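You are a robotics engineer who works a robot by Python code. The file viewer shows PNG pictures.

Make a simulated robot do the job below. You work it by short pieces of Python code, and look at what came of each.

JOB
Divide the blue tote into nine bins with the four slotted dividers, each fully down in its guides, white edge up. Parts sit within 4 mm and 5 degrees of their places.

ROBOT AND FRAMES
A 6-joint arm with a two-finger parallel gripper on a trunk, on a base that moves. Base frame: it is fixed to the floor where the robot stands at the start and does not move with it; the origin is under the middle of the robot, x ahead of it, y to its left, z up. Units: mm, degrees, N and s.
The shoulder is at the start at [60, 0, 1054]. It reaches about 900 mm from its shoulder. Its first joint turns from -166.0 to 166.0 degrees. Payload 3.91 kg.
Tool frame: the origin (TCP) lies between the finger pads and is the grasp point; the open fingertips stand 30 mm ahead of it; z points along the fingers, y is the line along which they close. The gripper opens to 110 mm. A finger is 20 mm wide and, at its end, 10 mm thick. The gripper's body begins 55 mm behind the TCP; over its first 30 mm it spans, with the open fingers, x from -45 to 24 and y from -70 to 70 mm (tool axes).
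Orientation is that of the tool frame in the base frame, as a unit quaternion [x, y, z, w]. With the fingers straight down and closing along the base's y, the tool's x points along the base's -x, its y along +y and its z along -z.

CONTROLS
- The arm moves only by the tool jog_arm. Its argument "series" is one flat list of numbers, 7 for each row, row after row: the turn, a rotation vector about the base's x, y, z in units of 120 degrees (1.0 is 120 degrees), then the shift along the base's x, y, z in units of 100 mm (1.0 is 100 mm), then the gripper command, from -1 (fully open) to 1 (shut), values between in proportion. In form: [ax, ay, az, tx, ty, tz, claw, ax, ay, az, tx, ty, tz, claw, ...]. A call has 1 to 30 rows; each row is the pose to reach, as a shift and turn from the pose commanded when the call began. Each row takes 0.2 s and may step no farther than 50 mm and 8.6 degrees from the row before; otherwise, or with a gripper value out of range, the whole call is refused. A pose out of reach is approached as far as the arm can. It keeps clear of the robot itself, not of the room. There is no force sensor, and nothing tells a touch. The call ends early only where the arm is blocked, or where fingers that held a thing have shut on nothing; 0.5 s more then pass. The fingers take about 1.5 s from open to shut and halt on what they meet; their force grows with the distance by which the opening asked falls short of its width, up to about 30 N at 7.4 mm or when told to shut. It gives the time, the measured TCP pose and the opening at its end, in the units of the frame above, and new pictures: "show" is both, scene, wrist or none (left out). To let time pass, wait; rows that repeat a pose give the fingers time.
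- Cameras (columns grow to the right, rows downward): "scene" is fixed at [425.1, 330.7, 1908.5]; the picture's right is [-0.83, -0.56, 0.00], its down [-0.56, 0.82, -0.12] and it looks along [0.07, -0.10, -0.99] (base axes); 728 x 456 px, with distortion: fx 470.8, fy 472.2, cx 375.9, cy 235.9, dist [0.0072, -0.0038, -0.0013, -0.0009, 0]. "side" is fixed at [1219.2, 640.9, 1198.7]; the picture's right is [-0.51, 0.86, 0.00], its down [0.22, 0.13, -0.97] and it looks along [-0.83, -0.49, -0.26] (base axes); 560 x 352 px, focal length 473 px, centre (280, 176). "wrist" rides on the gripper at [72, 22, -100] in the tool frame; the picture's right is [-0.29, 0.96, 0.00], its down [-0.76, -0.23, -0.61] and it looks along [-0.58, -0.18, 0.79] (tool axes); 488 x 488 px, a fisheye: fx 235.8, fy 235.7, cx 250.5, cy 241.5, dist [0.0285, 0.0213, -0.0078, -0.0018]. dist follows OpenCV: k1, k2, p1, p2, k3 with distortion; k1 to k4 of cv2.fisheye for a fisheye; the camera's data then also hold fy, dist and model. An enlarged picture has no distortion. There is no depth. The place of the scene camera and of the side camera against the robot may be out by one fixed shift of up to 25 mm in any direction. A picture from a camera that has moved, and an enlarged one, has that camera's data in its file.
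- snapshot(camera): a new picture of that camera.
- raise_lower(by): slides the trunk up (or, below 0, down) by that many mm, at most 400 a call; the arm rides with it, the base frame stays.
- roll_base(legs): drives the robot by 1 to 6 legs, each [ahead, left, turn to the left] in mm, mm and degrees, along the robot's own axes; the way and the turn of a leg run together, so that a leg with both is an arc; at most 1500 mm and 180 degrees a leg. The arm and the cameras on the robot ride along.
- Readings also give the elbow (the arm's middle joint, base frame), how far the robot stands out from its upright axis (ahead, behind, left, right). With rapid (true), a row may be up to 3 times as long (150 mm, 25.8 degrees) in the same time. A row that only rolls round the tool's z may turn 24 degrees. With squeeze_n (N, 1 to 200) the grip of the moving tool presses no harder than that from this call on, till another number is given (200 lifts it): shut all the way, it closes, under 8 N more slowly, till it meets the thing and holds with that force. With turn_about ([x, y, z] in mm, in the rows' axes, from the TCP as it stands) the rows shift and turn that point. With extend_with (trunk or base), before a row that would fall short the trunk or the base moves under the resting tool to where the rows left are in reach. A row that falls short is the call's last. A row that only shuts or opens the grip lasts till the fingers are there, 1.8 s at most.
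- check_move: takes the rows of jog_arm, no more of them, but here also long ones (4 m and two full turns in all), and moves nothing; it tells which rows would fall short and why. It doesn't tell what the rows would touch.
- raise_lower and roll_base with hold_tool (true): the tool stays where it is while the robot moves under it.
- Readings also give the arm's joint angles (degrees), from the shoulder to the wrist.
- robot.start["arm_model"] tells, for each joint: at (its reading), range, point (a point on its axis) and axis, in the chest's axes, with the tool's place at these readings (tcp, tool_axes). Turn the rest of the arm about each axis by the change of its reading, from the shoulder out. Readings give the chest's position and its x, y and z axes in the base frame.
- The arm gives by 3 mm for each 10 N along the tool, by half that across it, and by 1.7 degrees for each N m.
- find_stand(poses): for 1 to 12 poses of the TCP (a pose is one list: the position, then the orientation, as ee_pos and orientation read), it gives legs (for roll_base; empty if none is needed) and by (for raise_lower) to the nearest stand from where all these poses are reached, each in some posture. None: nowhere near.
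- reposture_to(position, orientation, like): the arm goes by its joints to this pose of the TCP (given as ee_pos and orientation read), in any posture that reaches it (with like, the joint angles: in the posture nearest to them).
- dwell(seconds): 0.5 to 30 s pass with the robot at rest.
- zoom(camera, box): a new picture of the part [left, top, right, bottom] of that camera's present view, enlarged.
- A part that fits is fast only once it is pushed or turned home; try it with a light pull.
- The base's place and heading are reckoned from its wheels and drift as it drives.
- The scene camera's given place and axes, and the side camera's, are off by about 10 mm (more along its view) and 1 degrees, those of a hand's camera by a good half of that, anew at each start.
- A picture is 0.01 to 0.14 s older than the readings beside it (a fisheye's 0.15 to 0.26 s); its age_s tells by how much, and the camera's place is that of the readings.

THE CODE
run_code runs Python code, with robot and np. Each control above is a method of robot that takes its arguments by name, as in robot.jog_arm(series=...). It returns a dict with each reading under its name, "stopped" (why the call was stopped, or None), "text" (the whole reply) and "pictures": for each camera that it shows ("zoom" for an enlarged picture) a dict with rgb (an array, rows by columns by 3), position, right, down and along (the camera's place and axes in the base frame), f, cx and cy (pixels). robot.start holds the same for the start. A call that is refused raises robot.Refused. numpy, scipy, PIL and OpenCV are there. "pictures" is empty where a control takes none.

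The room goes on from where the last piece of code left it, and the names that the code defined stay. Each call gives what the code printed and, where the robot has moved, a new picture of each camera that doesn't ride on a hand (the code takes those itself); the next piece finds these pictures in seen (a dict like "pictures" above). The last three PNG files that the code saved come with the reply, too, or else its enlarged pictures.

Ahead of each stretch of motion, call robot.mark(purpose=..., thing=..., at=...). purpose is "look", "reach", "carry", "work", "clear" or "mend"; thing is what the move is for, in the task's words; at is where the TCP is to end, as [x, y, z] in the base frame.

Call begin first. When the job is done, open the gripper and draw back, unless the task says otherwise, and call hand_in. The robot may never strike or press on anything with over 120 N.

Request:
begin()

```text
The code runs in /workdir/runs/start0.
t: 0.0
ee_pos: [102.0, 370.7, 1145.5]
orientation: [0.0, 1.0, -0.001, 0.0]
finger_gap: 110.2
joint angles: [-83.6, 11.1, 0.0, 85.2, 0.0, 83.8, 83.6]
elbow: [66.1, 40.0, 1417.0]
trunk travel left (down, up): [-494.0, 96.0]
robot x, y, heading: [0.5, 1.5, -0.0]
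stands out: [296.0, 296.0, 440.0, 296.0]
chest position: [0.0, 2.1, 1053.4]
chest axes: [[1.0, 0.0, 0.0002], [0.0, 1.0, -0.0011], [-0.0002, 0.0011, 1.0]]
at 0 s; pictures: scene, side
```

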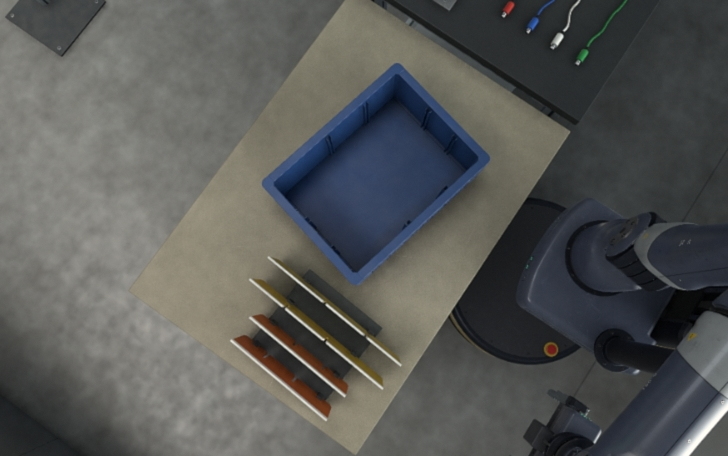

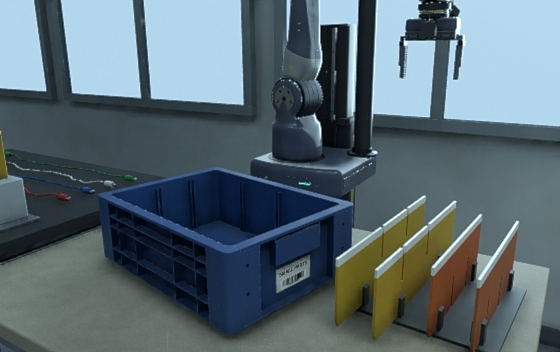

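```python
print(robot.start.keys())
print(robot.start['text'] if 'text' in robot.start else '')
print(robot.start['arm_model'])
for k,v in robot.start['pictures'].items():
    print(k,{a:b for a,b in v.items() if a!='rgb'})
from PIL import Image
def sv(p,name,s=1):
    im=Image.fromarray(np.asarray(p['rgb']).astype(np.uint8))
    if s!=1: im=im.resize((int(im.width*s),int(im.height*s)),Image.LANCZOS)
    im.save(name)
z1=robot.zoom(camera='scene',box=[220,240,420,440])['pictures']['zoom']
z2=robot.zoom(camera='scene',box=[250,50,500,300])['pictures']['zoom']
z3=robot.zoom(camera='side',box=[320,170,540,352])['pictures']['zoom']
for z in (z1,z2,z3): print(z['rgb'].shape,{a:b for a,b in z.items() if a!='rgb'})
sv(z1,'z1.png');sv(z2,'z2.png');sv(z3,'z3.png')
```

```text
dict_keys(['stopped', 'text', 't', 'ee_pos', 'orientation', 'finger_gap', 'joint angles', 'elbow', 'trunk travel left (down, up)', 'robot x, y, heading', 'stands out', 'chest position', 'chest axes', 'pictures', 'arm_model'])
t: 0.0
ee_pos: [102.0, 370.7, 1145.5]
orientation: [0.0, 1.0, -0.001, 0.0]
finger_gap: 110.2
joint angles: [-83.6, 11.1, 0.0, 85.2, 0.0, 83.8, 83.6]
elbow: [66.1, 40.0, 1417.0]
trunk travel left (down, up): [-494.0, 96.0]
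robot x, y, heading: [0.5, 1.5, -0.0]
stands out: [296.0, 296.0, 440.0, 296.0]
chest position: [0.0, 2.1, 1053.4]
chest axes: [[1.0, 0.0, 0.0002], [0.0, 1.0, -0.0011], [-0.0002, 0.0011, 1.0]]
{'at': [-83.58, 11.1, 0.0, 85.15, 0.0, 83.75, 83.57], 'range': [[-164.0, 164.0], [-84.0, 118.0], [0.0, 0.0], [2.0, 152.0], [-164.0, 164.0], [-115.0, 115.0], [-172.0, 172.0]], 'point': [[60.2, -1.0, -165.5], [60.2, -1.2, 0.1], [62.6, 19.6, 107.3], [64.8, 38.8, 363.2], [76.4, 141.8, 321.7], [101.8, 367.5, 297.1], [101.8, 367.6, 227.1]], 'axis': [[-0.0002, 0.0011, -1.0], [-0.9937, 0.1119, 0.0003], [0.0, 0.0, 0.0], [-0.9937, 0.1119, 0.0003], [0.1112, 0.9879, -0.1078], [-0.9937, 0.1119, 0.0003], [-0.0002, 0.0011, -1.0]], 'slides': [False, False, False, False, False, False, False], 'tcp': [101.8, 367.7, 92.1], 'tool_axes': [[-1.0, -0.0001, 0.0002], [-0.0001, 1.0, 0.0011], [-0.0002, 0.0011, -1.0]]}
scene {'position': array([ 425.1,  330.7, 1908.5]), 'right': array([-0.8255, -0.5644,  0.    ]), 'down': array([-0.56  ,  0.8191, -0.1244]), 'along': array([ 0.0702, -0.1027, -0.9922]), 'f': 470.8, 'cx': 375.9, 'cy': 235.9, 'fy': 472.2, 'dist': array([ 0.0072, -0.0038, -0.0013, -0.0009,  0.    ]), 'model': 'radial', 'age_s': 0.022}
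wrist {'position': array([  31.2,  392.6, 1245.7]), 'right': array([ 2.906e-01,  9.568e-01, -4.000e-04]), 'down': array([ 0.7592, -0.2304,  0.6086]), 'along': array([ 0.5823, -0.1773, -0.7934]), 'f': 235.8, 'cx': 250.5, 'cy': 241.5, 'fy': 235.7, 'dist': array([ 0.0285,  0.0213, -0.0078, -0.0018]), 'model': 'fisheye', 'age_s': 0.199}
side {'position': array([1219.2,  640.9, 1198.7]), 'right': array([-0.5063,  0.8624,  0.    ]), 'down': array([ 0.2237,  0.1313, -0.9658]), 'along': array([-0.8329, -0.4889, -0.2594]), 'f': 472.7, 'cx': 280.0, 'cy': 176.0, 'age_s': 0.051}
(453, 728, 3) {'position': array([ 425.1,  330.7, 1908.5]), 'right': array([-0.8255, -0.5644,  0.    ]), 'down': array([-0.56  ,  0.8191, -0.1244]), 'along': array([ 0.0702, -0.1027, -0.9922]), 'f': 1069.6, 'cx': 490.5, 'cy': -9.4, 'age_s': 0.022}
(453, 728, 3) {'position': array([ 425.1,  330.7, 1908.5]), 'right': array([-0.8255, -0.5644,  0.    ]), 'down': array([-0.56  ,  0.8191, -0.1244]), 'along': array([ 0.0702, -0.1027, -0.9922]), 'f': 857.9, 'cx': 365.4, 'cy': 336.8, 'age_s': 0.022}
(352, 560, 3) {'position': array([1219.2,  640.9, 1198.7]), 'right': array([-0.5063,  0.8624,  0.    ]), 'down': array([ 0.2237,  0.1313, -0.9658]), 'along': array([-0.8329, -0.4889, -0.2594]), 'f': 914.2, 'cx': 18.5, 'cy': 11.6, 'age_s': 0.051}
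at 0 s; pictures: z1.png, z2.png, z3.png
```

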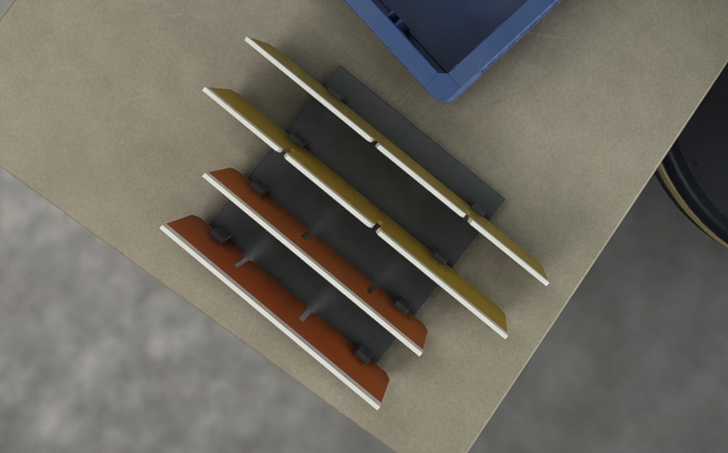

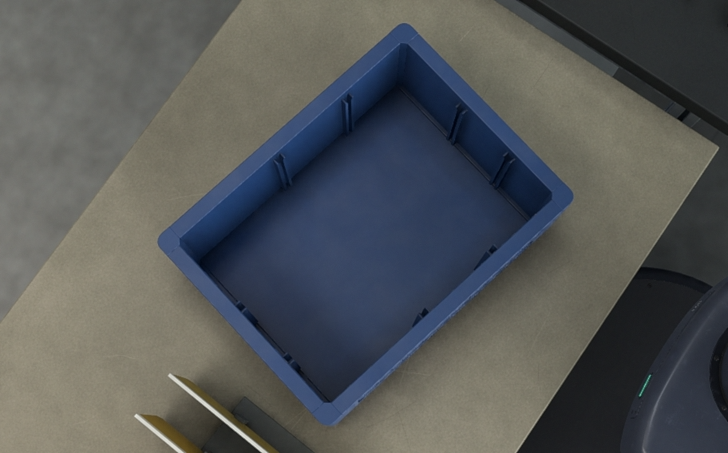

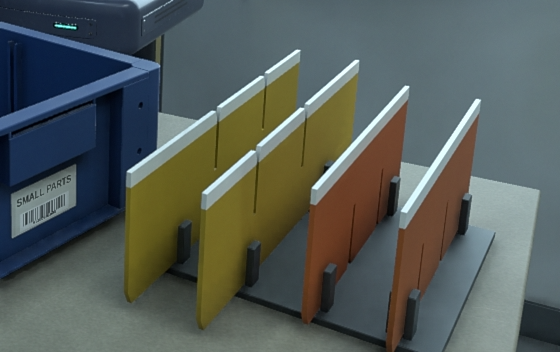

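```python
Z={}
def zm(name,cam,box,s=1):
    z=robot.zoom(camera=cam,box=box)['pictures']['zoom']
    Z[name]=z
    sv(z,name+'.png',s)
    print(name,z['rgb'].shape,z['f'],z['cx'],z['cy'])
    return z
Z['z1']=z1;Z['z2']=z2;Z['z3']=z3
zm('s_rack','side',[325,185,535,352],2)
zm('s_tote','side',[90,160,370,340],2)
zm('c_rack','scene',[220,250,410,425],2)
```

```text
s_rack (352, 560, 3) 996.3 -30.2 -19.0
s_tote (352, 560, 3) 924.4 377.8 31.3
c_rack (453, 728, 3) 1222.4 521.6 -36.6
at 0 s; pictures: s_rack.png, s_tote.png, c_rack.png
```

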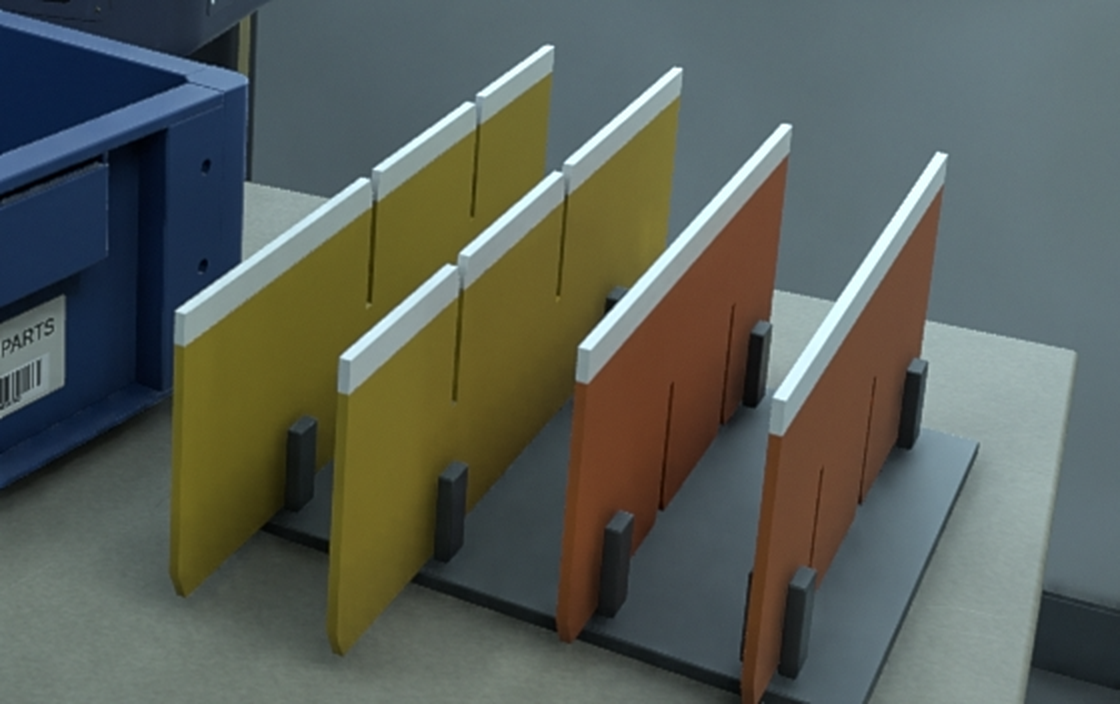

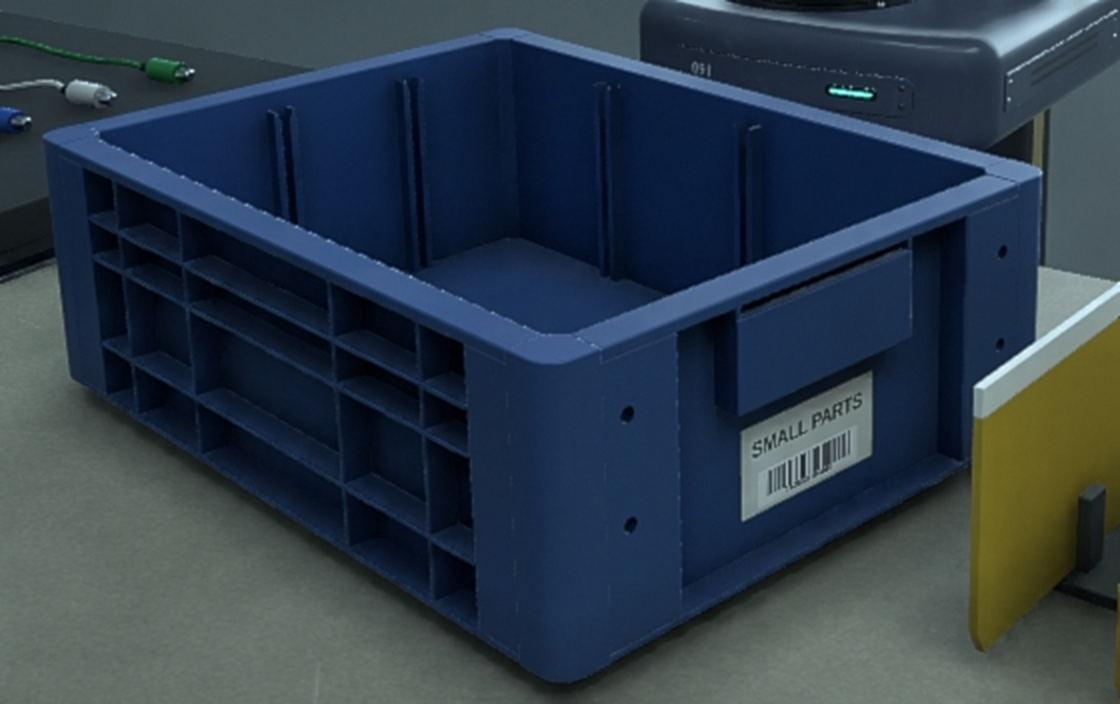

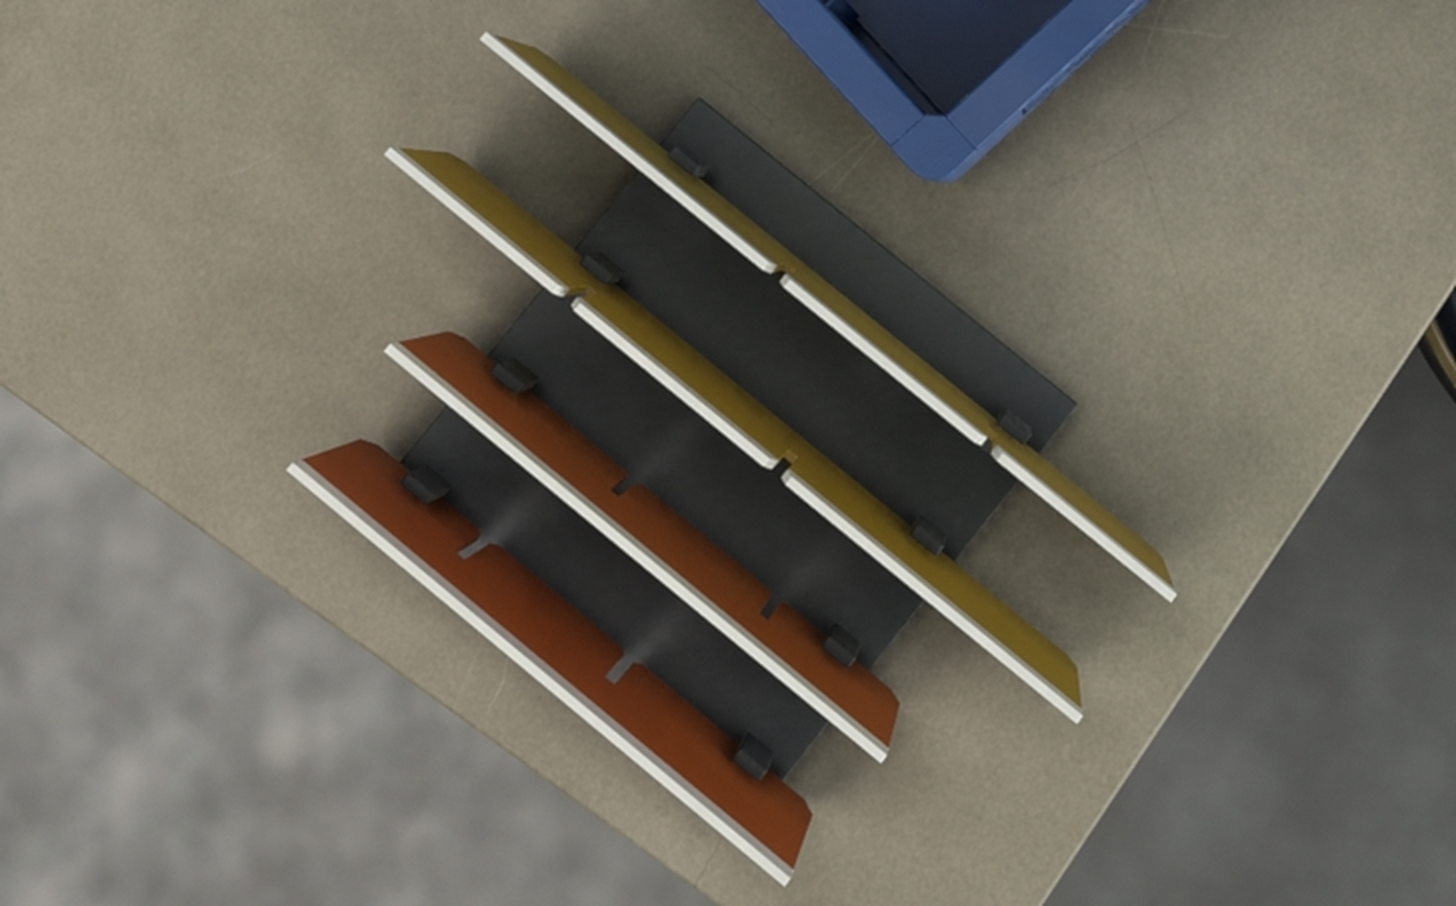

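```python
import cv2
from scipy.spatial.transform import Rotation as Rot
from scipy.optimize import least_squares
def Rm(p): return np.array([p['right'],p['down'],p['along']],float)
def ray(p,u,v,s=1):
    u=(u+0.5)/s-0.5; v=(v+0.5)/s-0.5
    d=np.array([(u-p['cx'])/p['f'],(v-p['cy'])/p.get('fy',p['f']),1.0])
    d=Rm(p).T@d
    return np.array(p['position'],float),d/np.linalg.norm(d)
def tri(rs):
    A=np.zeros((3,3));b=np.zeros(3)
    for o,d in rs:
        M=np.eye(3)-np.outer(d,d);A+=M;b+=M@o
    x=np.linalg.solve(A,b)
    return x,[np.linalg.norm(np.cross(x-o,d)) for o,d in rs]
prs={'Y1far':((483,36),(179,312)),'Y1near':((1173,599),(549,46)),'Y2far':((387,151),(344,360)),'Y2near':((1079,720),(678,68)),
'O1far':((387,348),(583,348)),'O1near':((883,760),(787,125)),'O2far':((289,467),(778,399)),'O2near':((787,884),(943,153))}
for k,(a,b) in prs.items():
    x,e=tri([ray(Z['c_rack'],*a,2),ray(Z['s_rack'],*b,2)]);print(k,x.round(1),np.round(e,1))
prs={'inA':((179,241),(553,335)),'inB':((404,43),(97,131)),'inC':((553,196),(505,40)),'inD':((328,404),(987,172))}
for k,(a,b) in prs.items():
    x,e=tri([ray(Z['z2'],*a),ray(Z['s_tote'],*b,2)]);print(k,x.round(1),np.round(e,1))
zm('c_t1','scene',[370,60,495,190],2)
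zm('c_t2','scene',[260,160,390,290],2)
w=robot.snapshot(camera='wrist')['pictures']['wrist'];sv(w,'w.png',2)
```

```text
Y1far [656.9 397.6 915.8] [4.4 4.4]
Y1near [300.  427.1 915.6] [7.1 7.1]
Y2far [662.1 456.9 915.2] [3.8 3.8]
Y2near [304.9 486.5 915.5] [7.1 7.1]
O1far [616.  520.1 915.4] [3.5 3.5]
O1near [360.3 541.8 915. ] [6.1 6.1]
O2far [620.9 579.5 915.1] [2.9 2.9]
O2near [364.8 601.3 915.1] [6. 6.]
inA [732.1 264.5 935.7] [5.8 5.8]
inB [647.  -77.5 938.4] [10.9 10.9]
inC [401.  -20.5 936. ] [10.7 10.7]
inD [483.3 322.9 934.5] [6.2 6.2]
c_t1 (453, 728, 3) 1651.2 165.4 613.5
c_t2 (453, 728, 3) 1646.9 541.7 264.4
at 0 s; pictures: c_t1.png, c_t2.png, w.png
```

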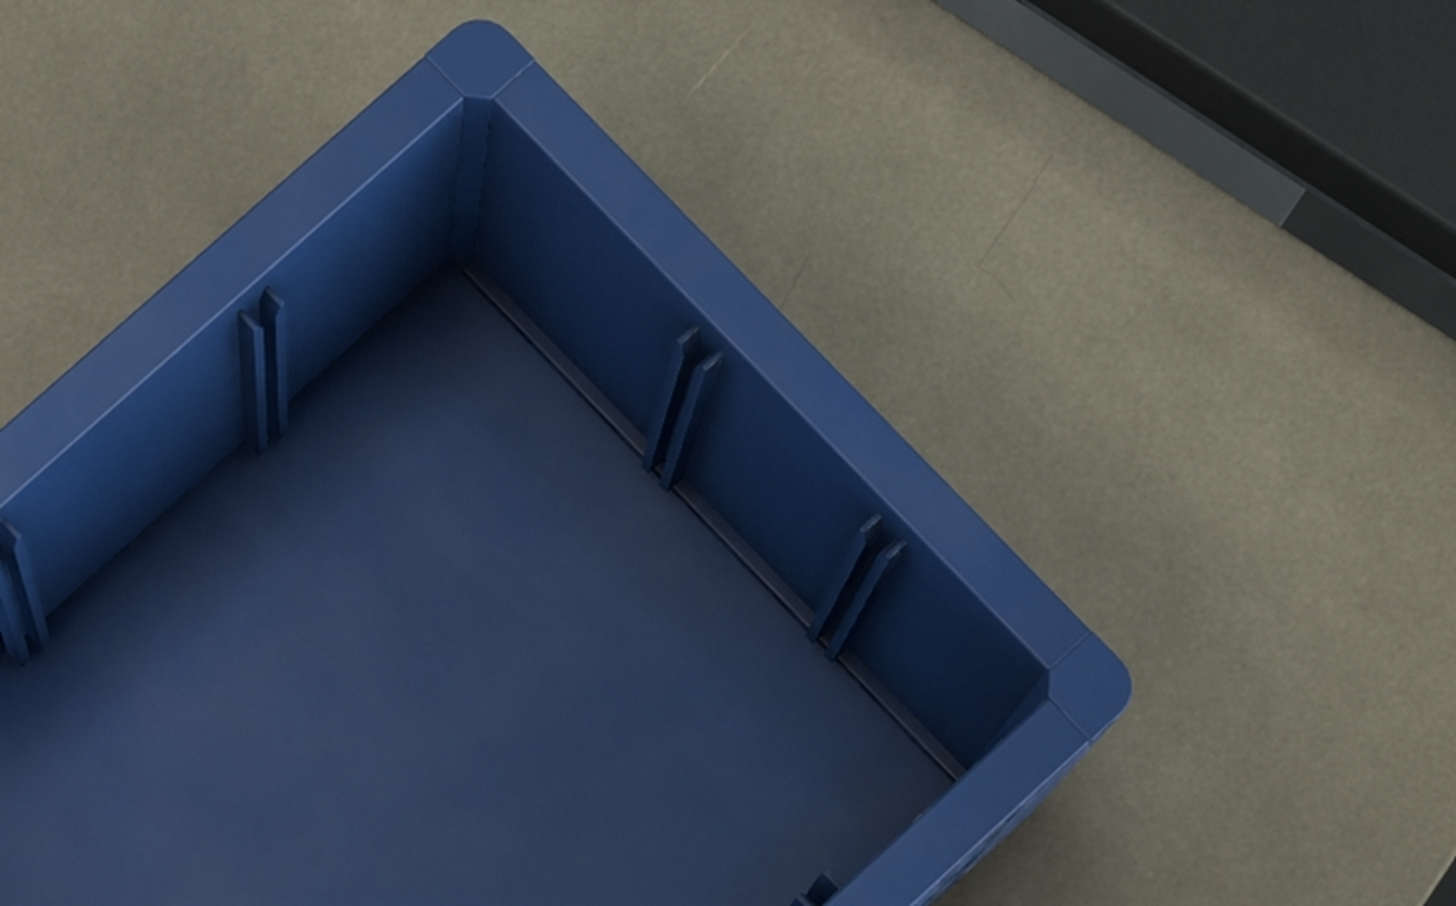

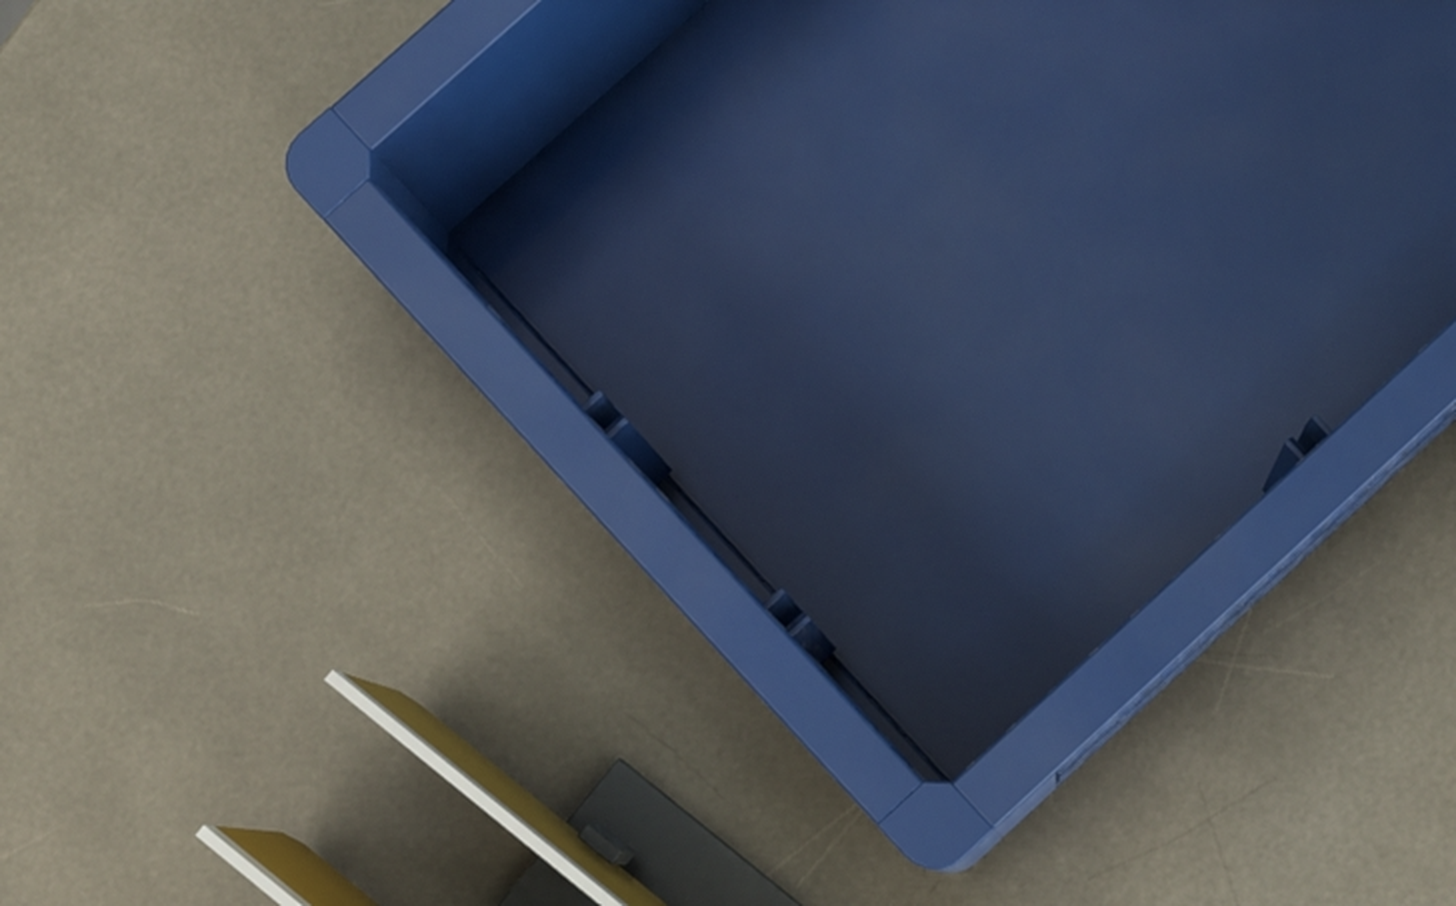

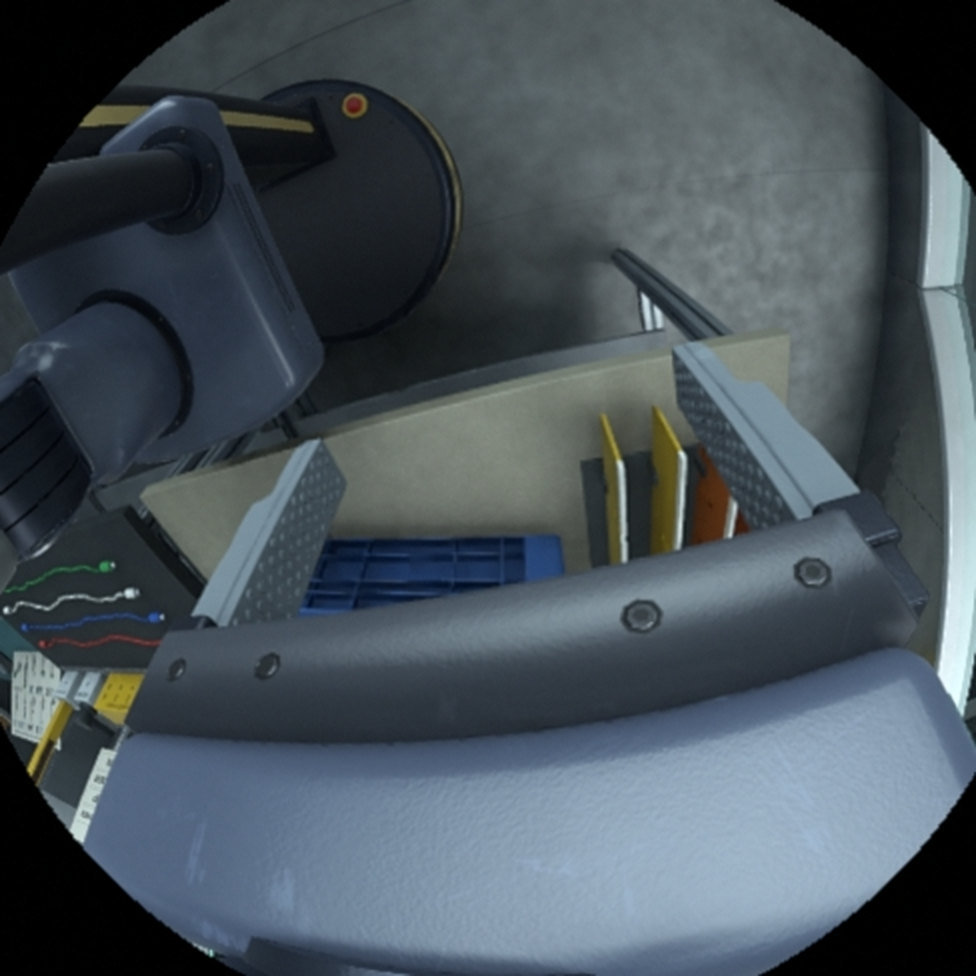

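```python
import time
def mosaic(cam,box,S=5):
    base=robot.start['pictures'][cam]
    H,W=base['rgb'].shape[:2]
    tw,th=W/S,H/S
    f=base['f']*S
    l,t,r,b=box
    cx=(base['cx']-l)*S; cy=(base['cy']-t)*S
    OW,OH=int((r-l)*S),int((b-t)*S)
    acc=np.zeros((OH,OW,3),np.float32);wt=np.zeros((OH,OW),np.float32)
    nx=max(1,int(np.ceil((r-l-4)/(tw-4))));ny=max(1,int(np.ceil((b-t-4)/(th-4))))
    for x0 in np.linspace(l,max(l,r-tw),nx):
        for y0 in np.linspace(t,max(t,b-th),ny):
            x0=min(max(x0,0),W-tw);y0=min(max(y0,0),H-th)
            z=robot.zoom(camera=cam,box=[float(x0),float(y0),float(x0+tw),float(y0+th)])['pictures']['zoom']
            k=f/z['f']
            M=np.array([[k,0,cx-k*z['cx']],[0,k,cy-k*z['cy']]])
            h,w=z['rgb'].shape[:2]
            wx=np.minimum(np.minimum(np.arange(w),np.arange(w)[::-1]),12)/12.;wy=np.minimum(np.minimum(np.arange(h),np.arange(h)[::-1]),12)/12.
            ww=cv2.warpAffine(np.outer(wy,wx).astype(np.float32),M,(OW,OH))
            im=cv2.warpAffine(z['rgb'].astype(np.float32),M,(OW,OH),flags=cv2.INTER_CUBIC,borderMode=cv2.BORDER_REPLICATE)
            acc+=im*ww[...,None];wt+=ww
    rgb=np.clip(acc/np.maximum(wt,1e-6)[...,None],0,255)
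    return dict(rgb=rgb,f=f,cx=cx,cy=cy,cam=cam,position=base['position'],right=base['right'],down=base['down'],along=base['along'])
t0=time.time()
MC=mosaic('scene',[220,55,500,430],5);print(time.time()-t0)
MS=mosaic('side',[90,160,540,352],5);print(time.time()-t0)
sv(MC,'MC.png');sv(MS,'MS.png')
print(MC['rgb'].shape,MS['rgb'].shape)
```

```text
8.698745250701904
16.41710329055786
(1875, 1400, 3) (960, 2250, 3)
at 0 s; pictures: MC.png
```

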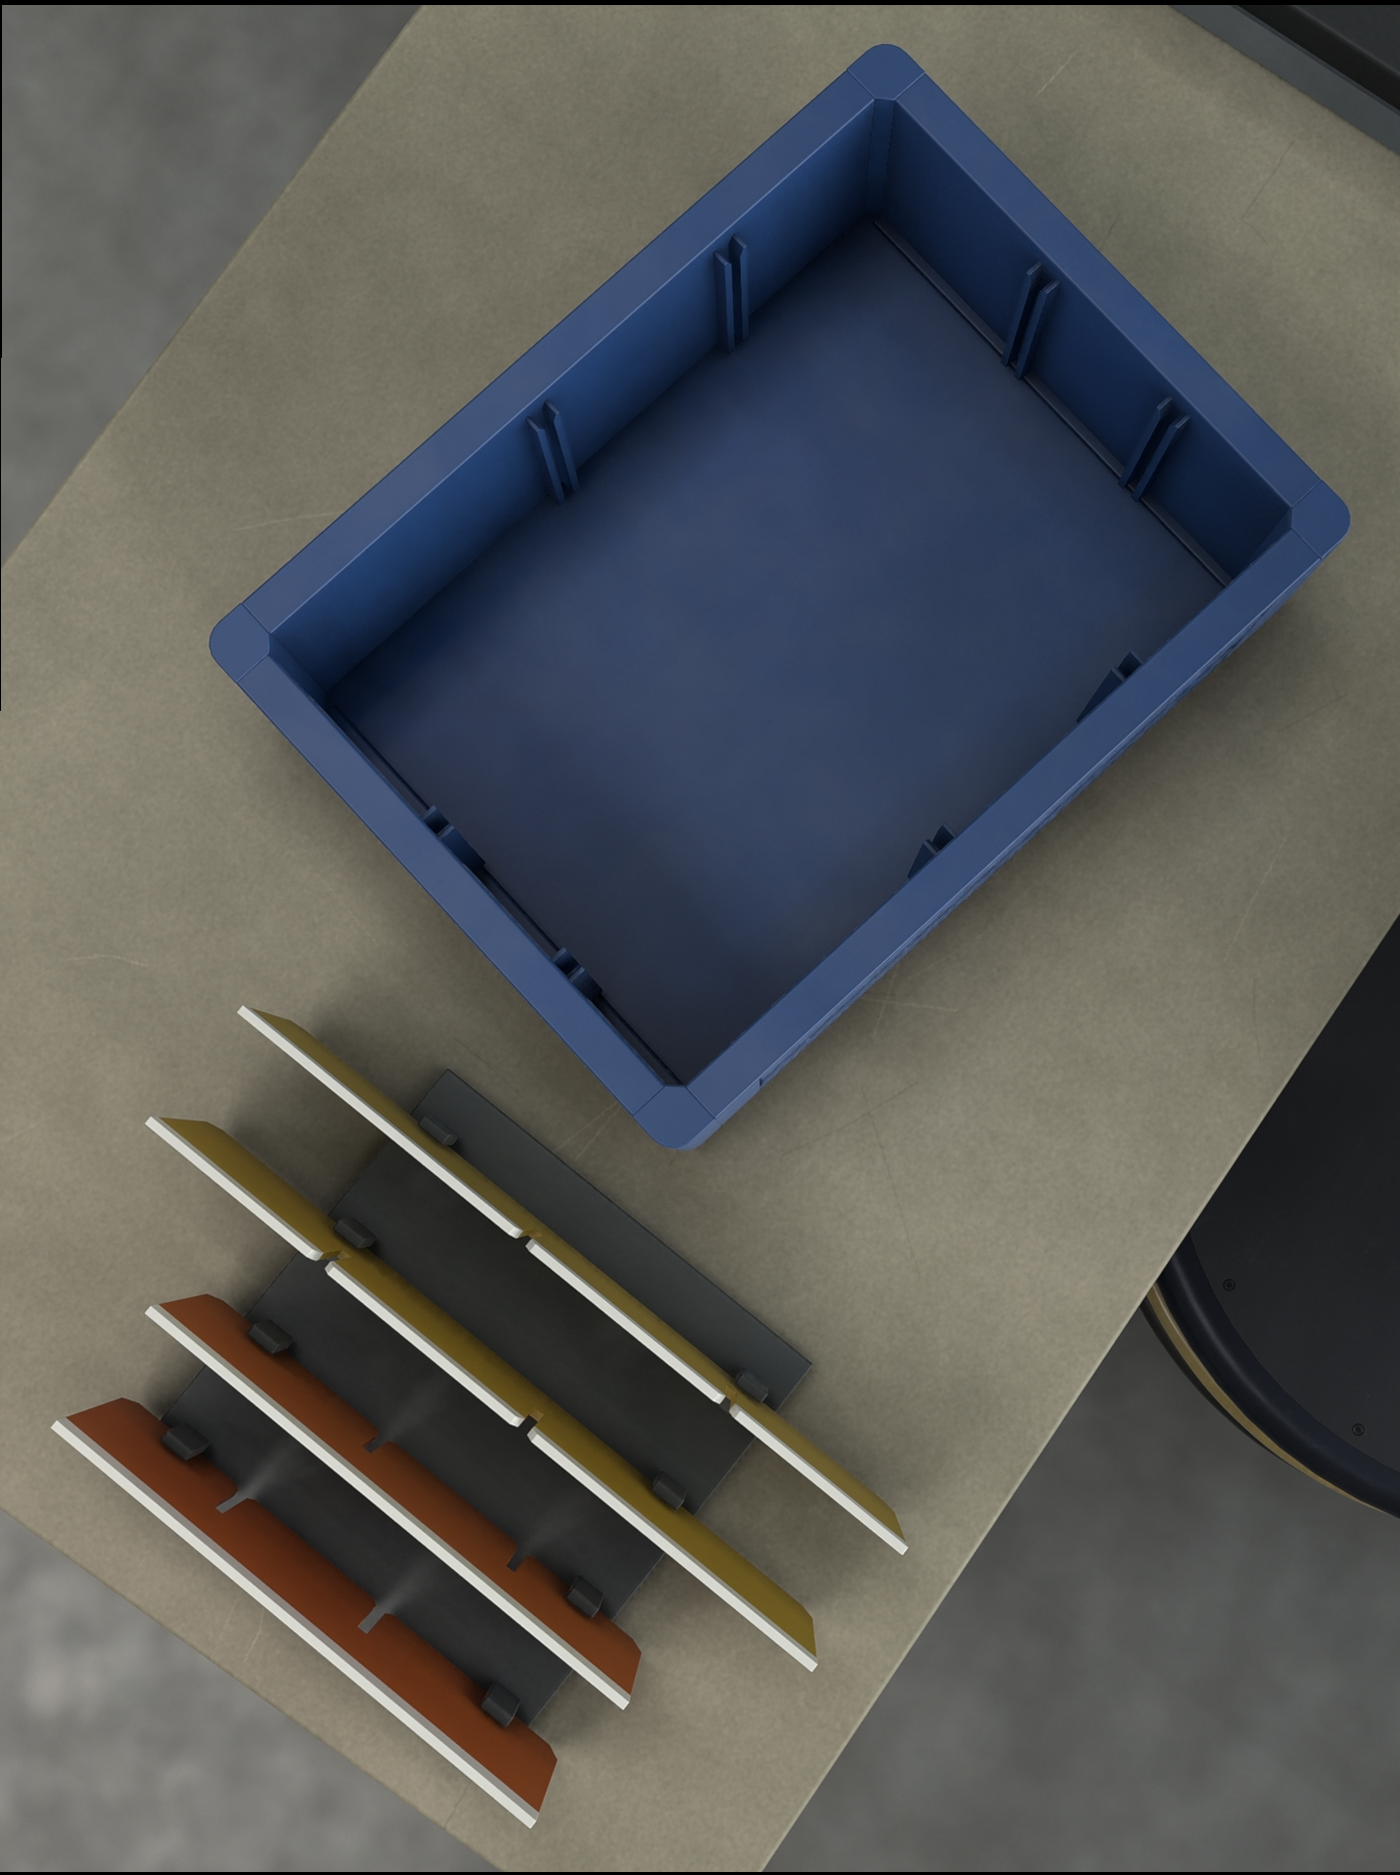

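```python
def crop(p,box,name,s=1,g=1.0):
    l,t,r,b=box
    a=np.asarray(p['rgb'],float)[t:b,l:r]
    a=255*(a/255)**g
    im=Image.fromarray(a.astype(np.uint8))
    if s!=1: im=im.resize((int(im.width*s),int(im.height*s)),Image.BICUBIC)
    im.save(name)
crop(MS,[0,0,1400,960],'a.png',1,0.65)
crop(MS,[1200,0,2250,960],'b.png',1,0.8)
```

```text
at 0 s; pictures: a.png, b.png
```

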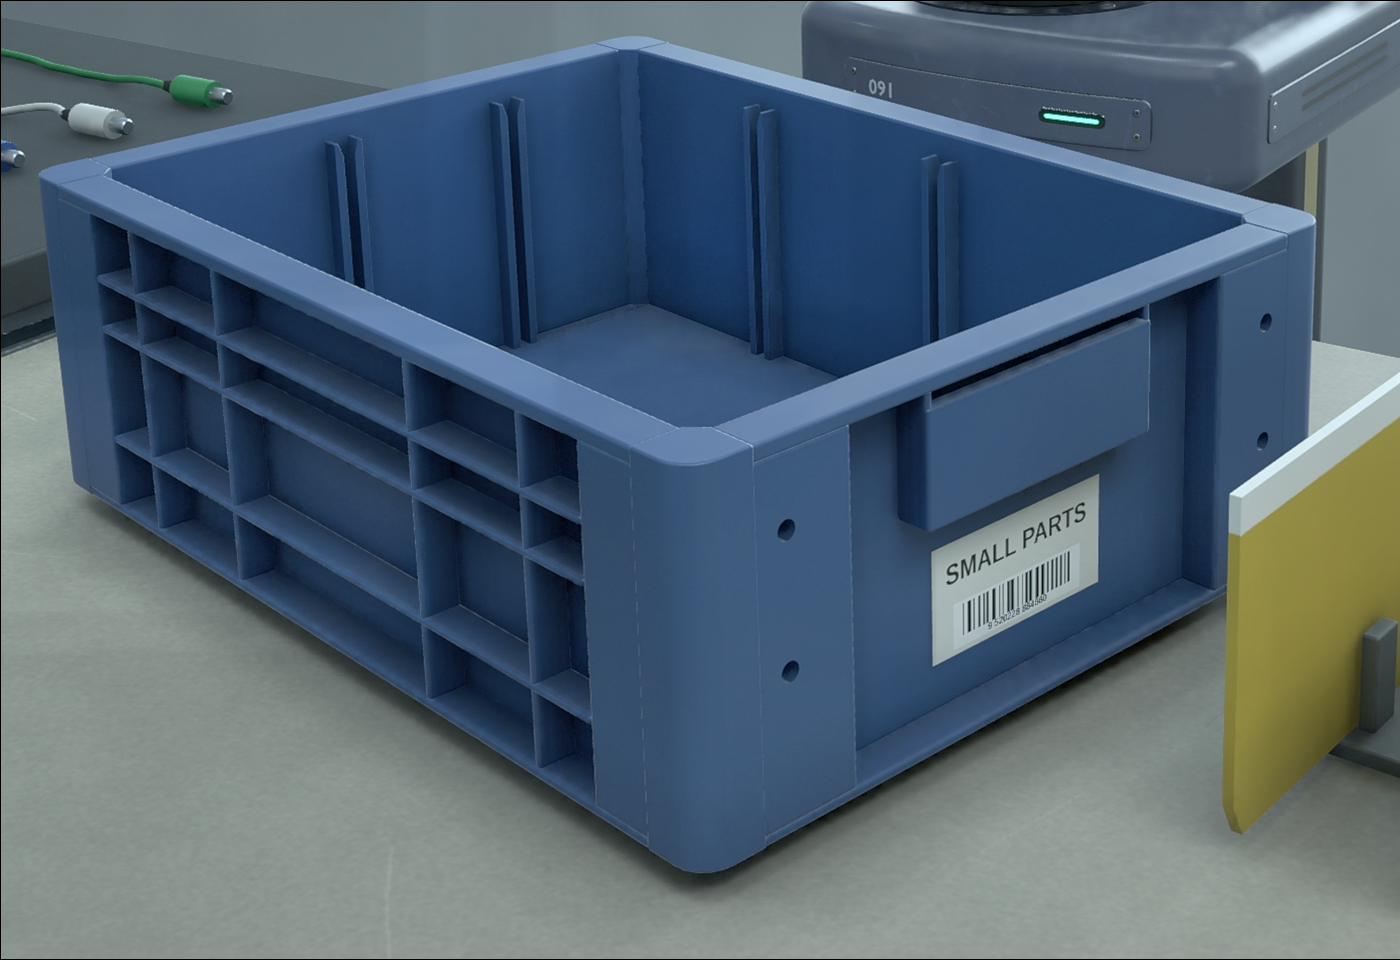

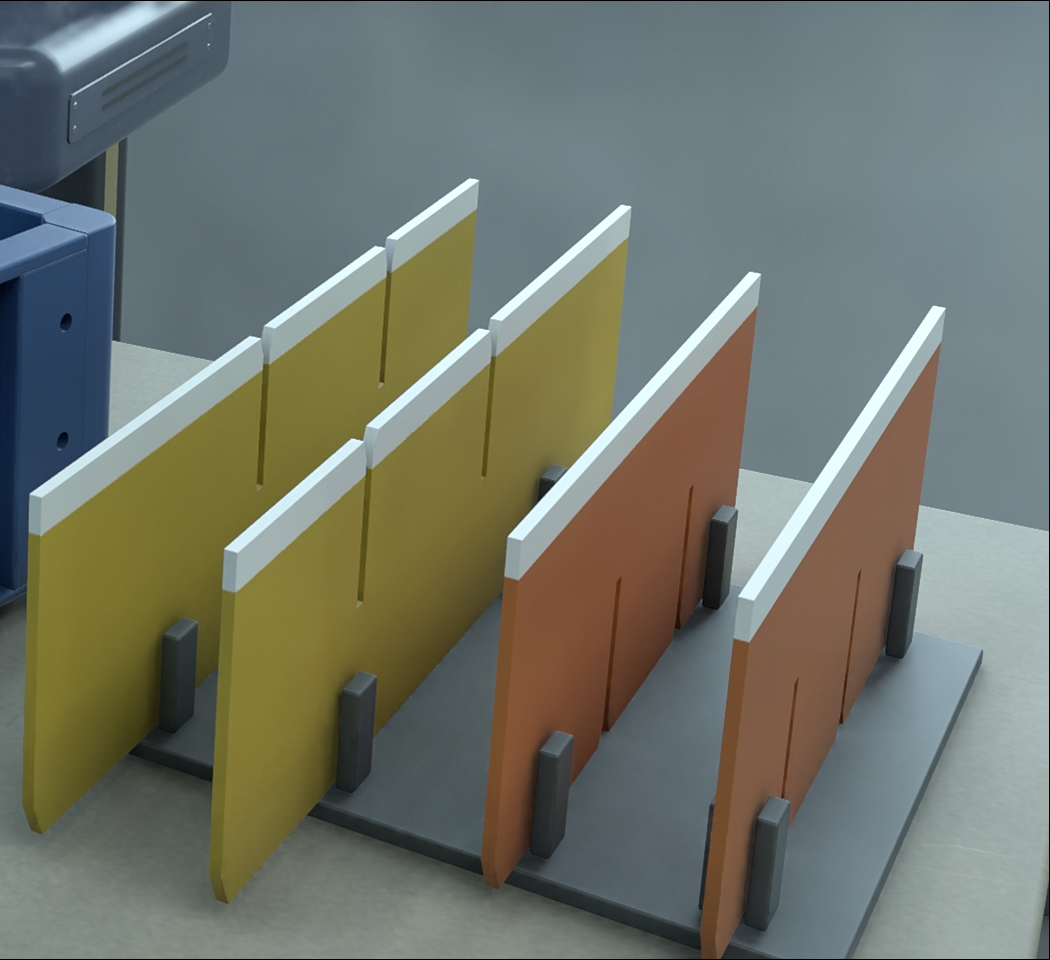

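```python
zm('s_grip0','side',[380,15,490,88],2)
zm('c_grip0','scene',[505,375,625,456],2)
zm('w_rack0','wrist',[270,160,400,290],2)
print({a:b for a,b in Z['w_rack0'].items() if a!='rgb'})
```

```text
s_grip0 (352, 560, 3) 2279.3 -467.4 776.3
c_grip0 (453, 728, 3) 2642.6 -697.9 -779.4
w_rack0 (488, 488, 3) 727.9 -60.5 306.8
{'position': array([  31.2,  392.6, 1245.7]), 'right': array([ 2.906e-01,  9.568e-01, -4.000e-04]), 'down': array([ 0.7592, -0.2304,  0.6086]), 'along': array([ 0.5823, -0.1773, -0.7934]), 'f': 727.9, 'cx': -60.5, 'cy': 306.8, 'age_s': 0.199}
at 0 s; pictures: s_grip0.png, c_grip0.png, w_rack0.png
```

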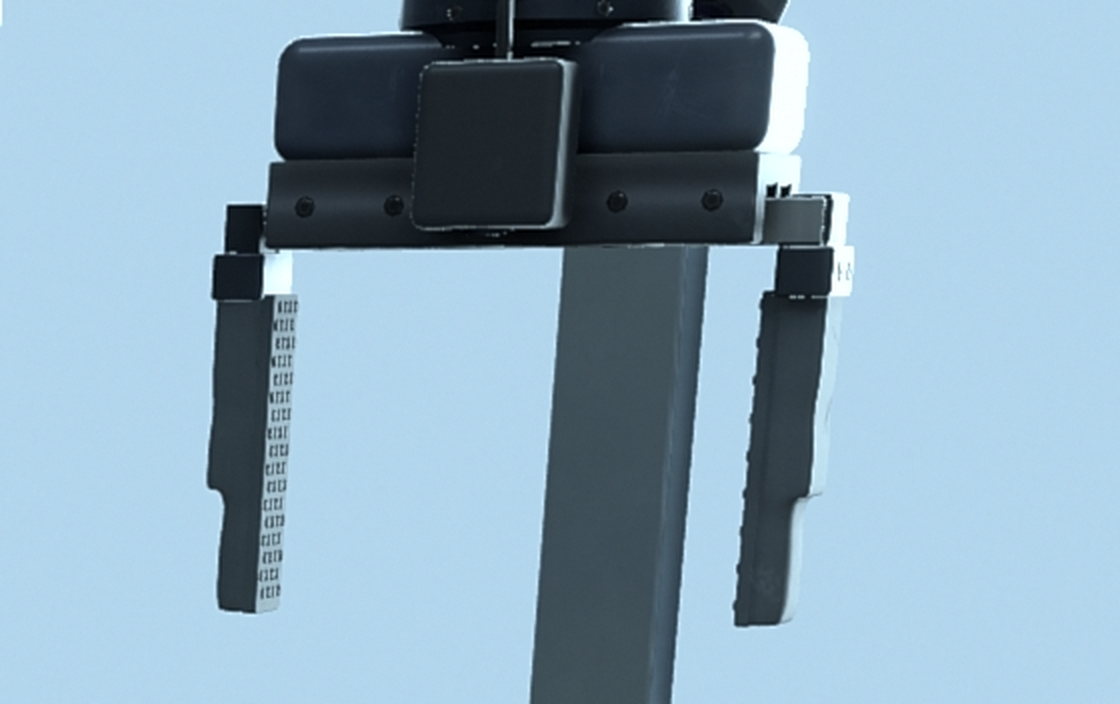

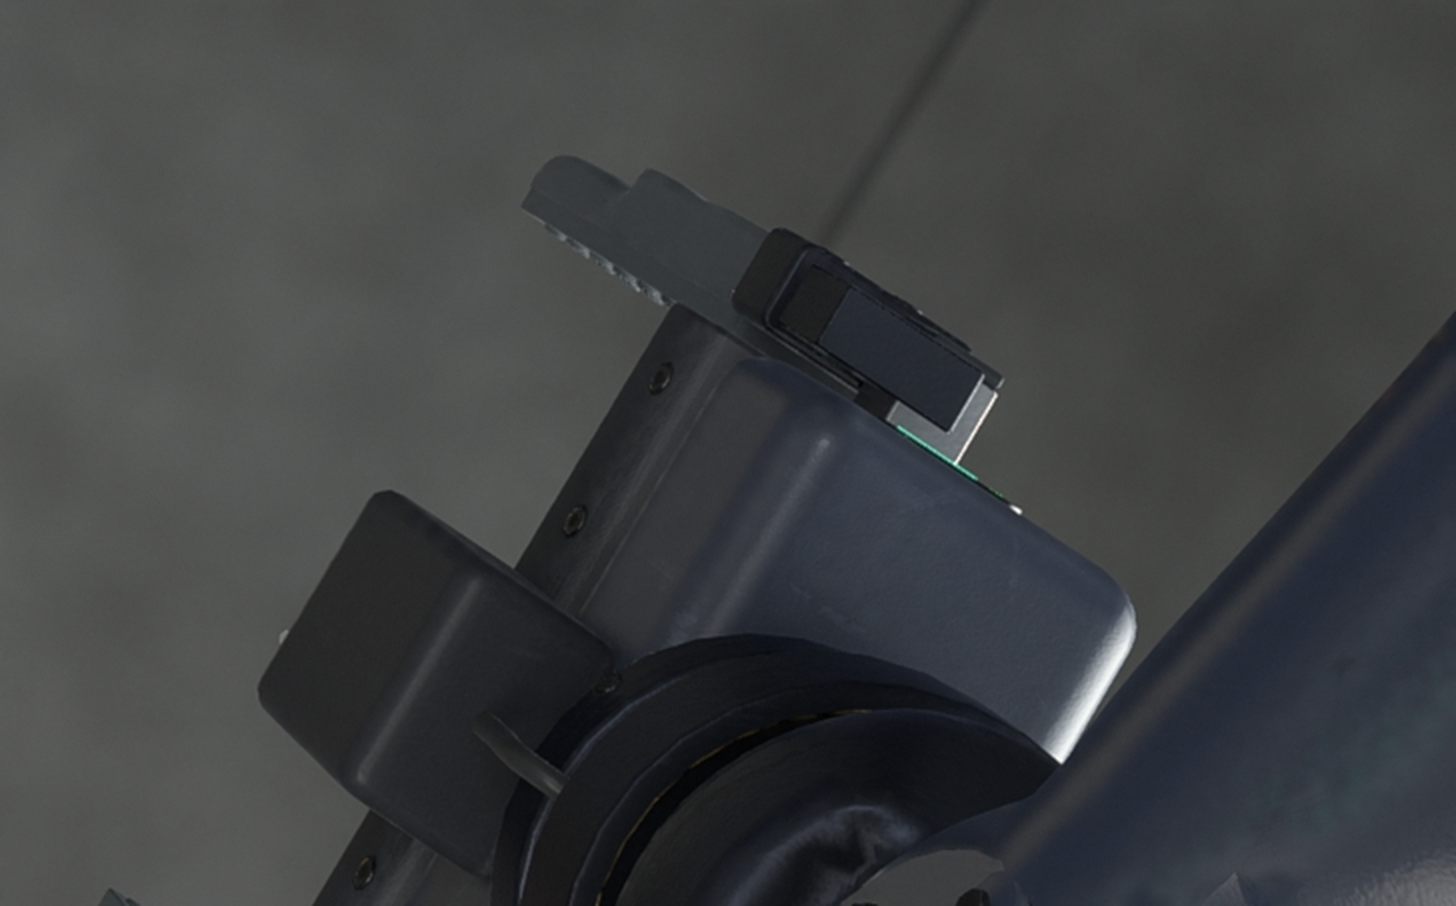

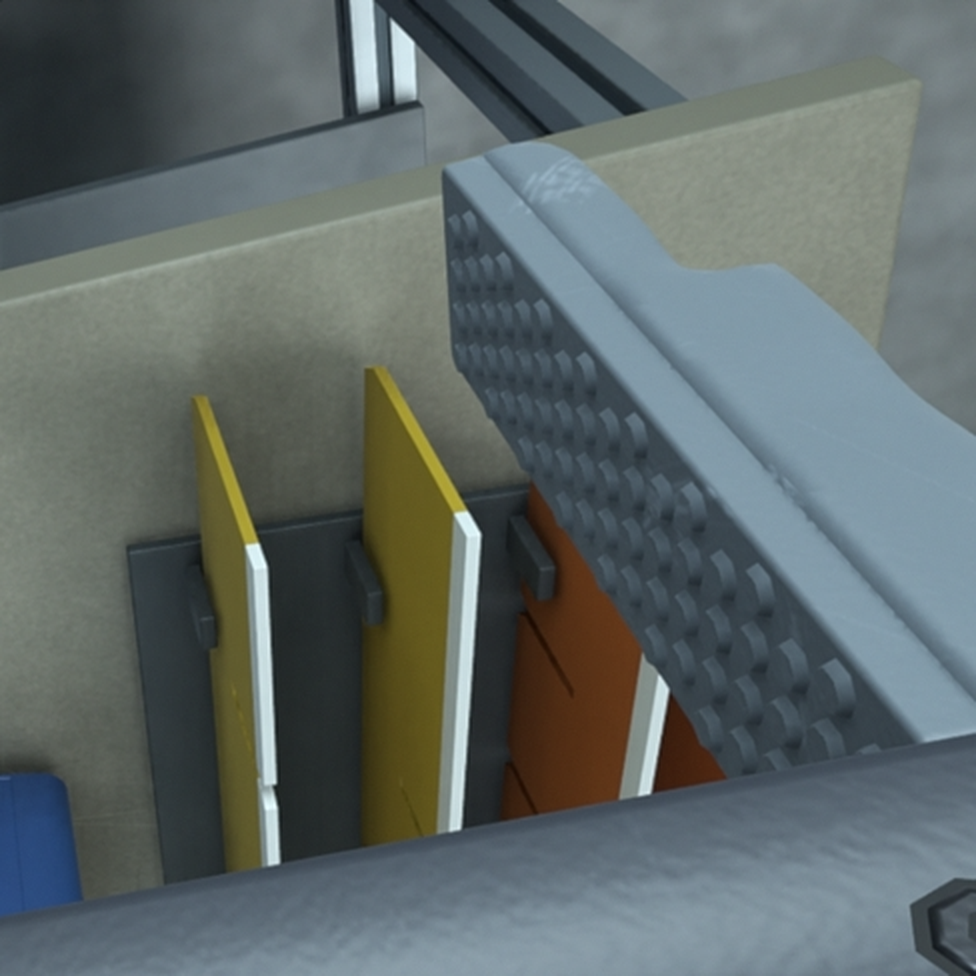

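```python
from PIL import ImageDraw
def montage(items,name,half=36,s=5,cols=4,g=0.7):
    # items: (pic,(u,v),label,[marks])
    n=len(items);rows=(n+cols-1)//cols;T=2*half*s
    out=Image.new('RGB',(cols*T,rows*T))
    for i,it in enumerate(items):
        p,(u,v),lab=it[:3]
        u0=int(round(u))-half;v0=int(round(v))-half
        M=np.array([[s,0,-u0*s],[0,s,-v0*s]],float)
        a=cv2.warpAffine(np.asarray(p['rgb'],np.float32),M,(T,T),flags=cv2.INTER_CUBIC)
        a=255*(np.clip(a,0,255)/255)**g
        im=Image.fromarray(a.astype(np.uint8));d=ImageDraw.Draw(im)
        d.text((4,4),f'{lab}',fill=(255,255,0))
        if len(it)>3:
            for (mu,mv) in it[3]:
                x=(mu-u0)*s;y=(mv-v0)*s
                d.ellipse([x-2,y-2,x+2,y+2],fill=(255,0,0))
        d.rectangle([0,0,T-1,T-1],outline=(0,0,0))
        out.paste(im,((i%cols)*T,(i//cols)*T))
    out.save(name)
    def back(x,y):
        i=int(y//T)*cols+int(x//T);p,(u,v)=items[i][:2]
        return p,(int(round(u))-half+(x%T)/s,int(round(v))-half+(y%T)/s)
    return back
bk1=montage([(MC,(255,643),'A'),(MC,(886,85),'B'),(MC,(1305,520),'C'),(MC,(675,1100),'D'),
 (MC,(730,250),'gx+1'),(MC,(543,415),'gx+2'),(MC,(1042,280),'gy-1'),(MC,(1172,412),'gy-2'),
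 (MC,(1128,668),'gx-1'),(MC,(940,840),'gx-2'),(MC,(440,822),'gy+1'),(MC,(570,963),'gy+2')],'a.png',half=45,s=4,g=0.6)
bk2=montage([(MS,(660,438),'A1'),(MS,(735,438),'A2'),(MS,(85,172),'B'),(MS,(630,45),'C'),(MS,(1262,220),'D'),
 (MS,(345,150),'gy-1'),(MS,(508,110),'gy-2'),(MS,(760,118),'gx-1'),(MS,(940,168),'gx-2'),(MS,(522,335),'gy-2 foot'),(MS,(765,345),'gx-1 foot'),(MS,(1235,815),'Y1 foot')],'b.png',half=45,s=4,g=0.6)
```

```text
at 0 s; pictures: a.png, b.png
```

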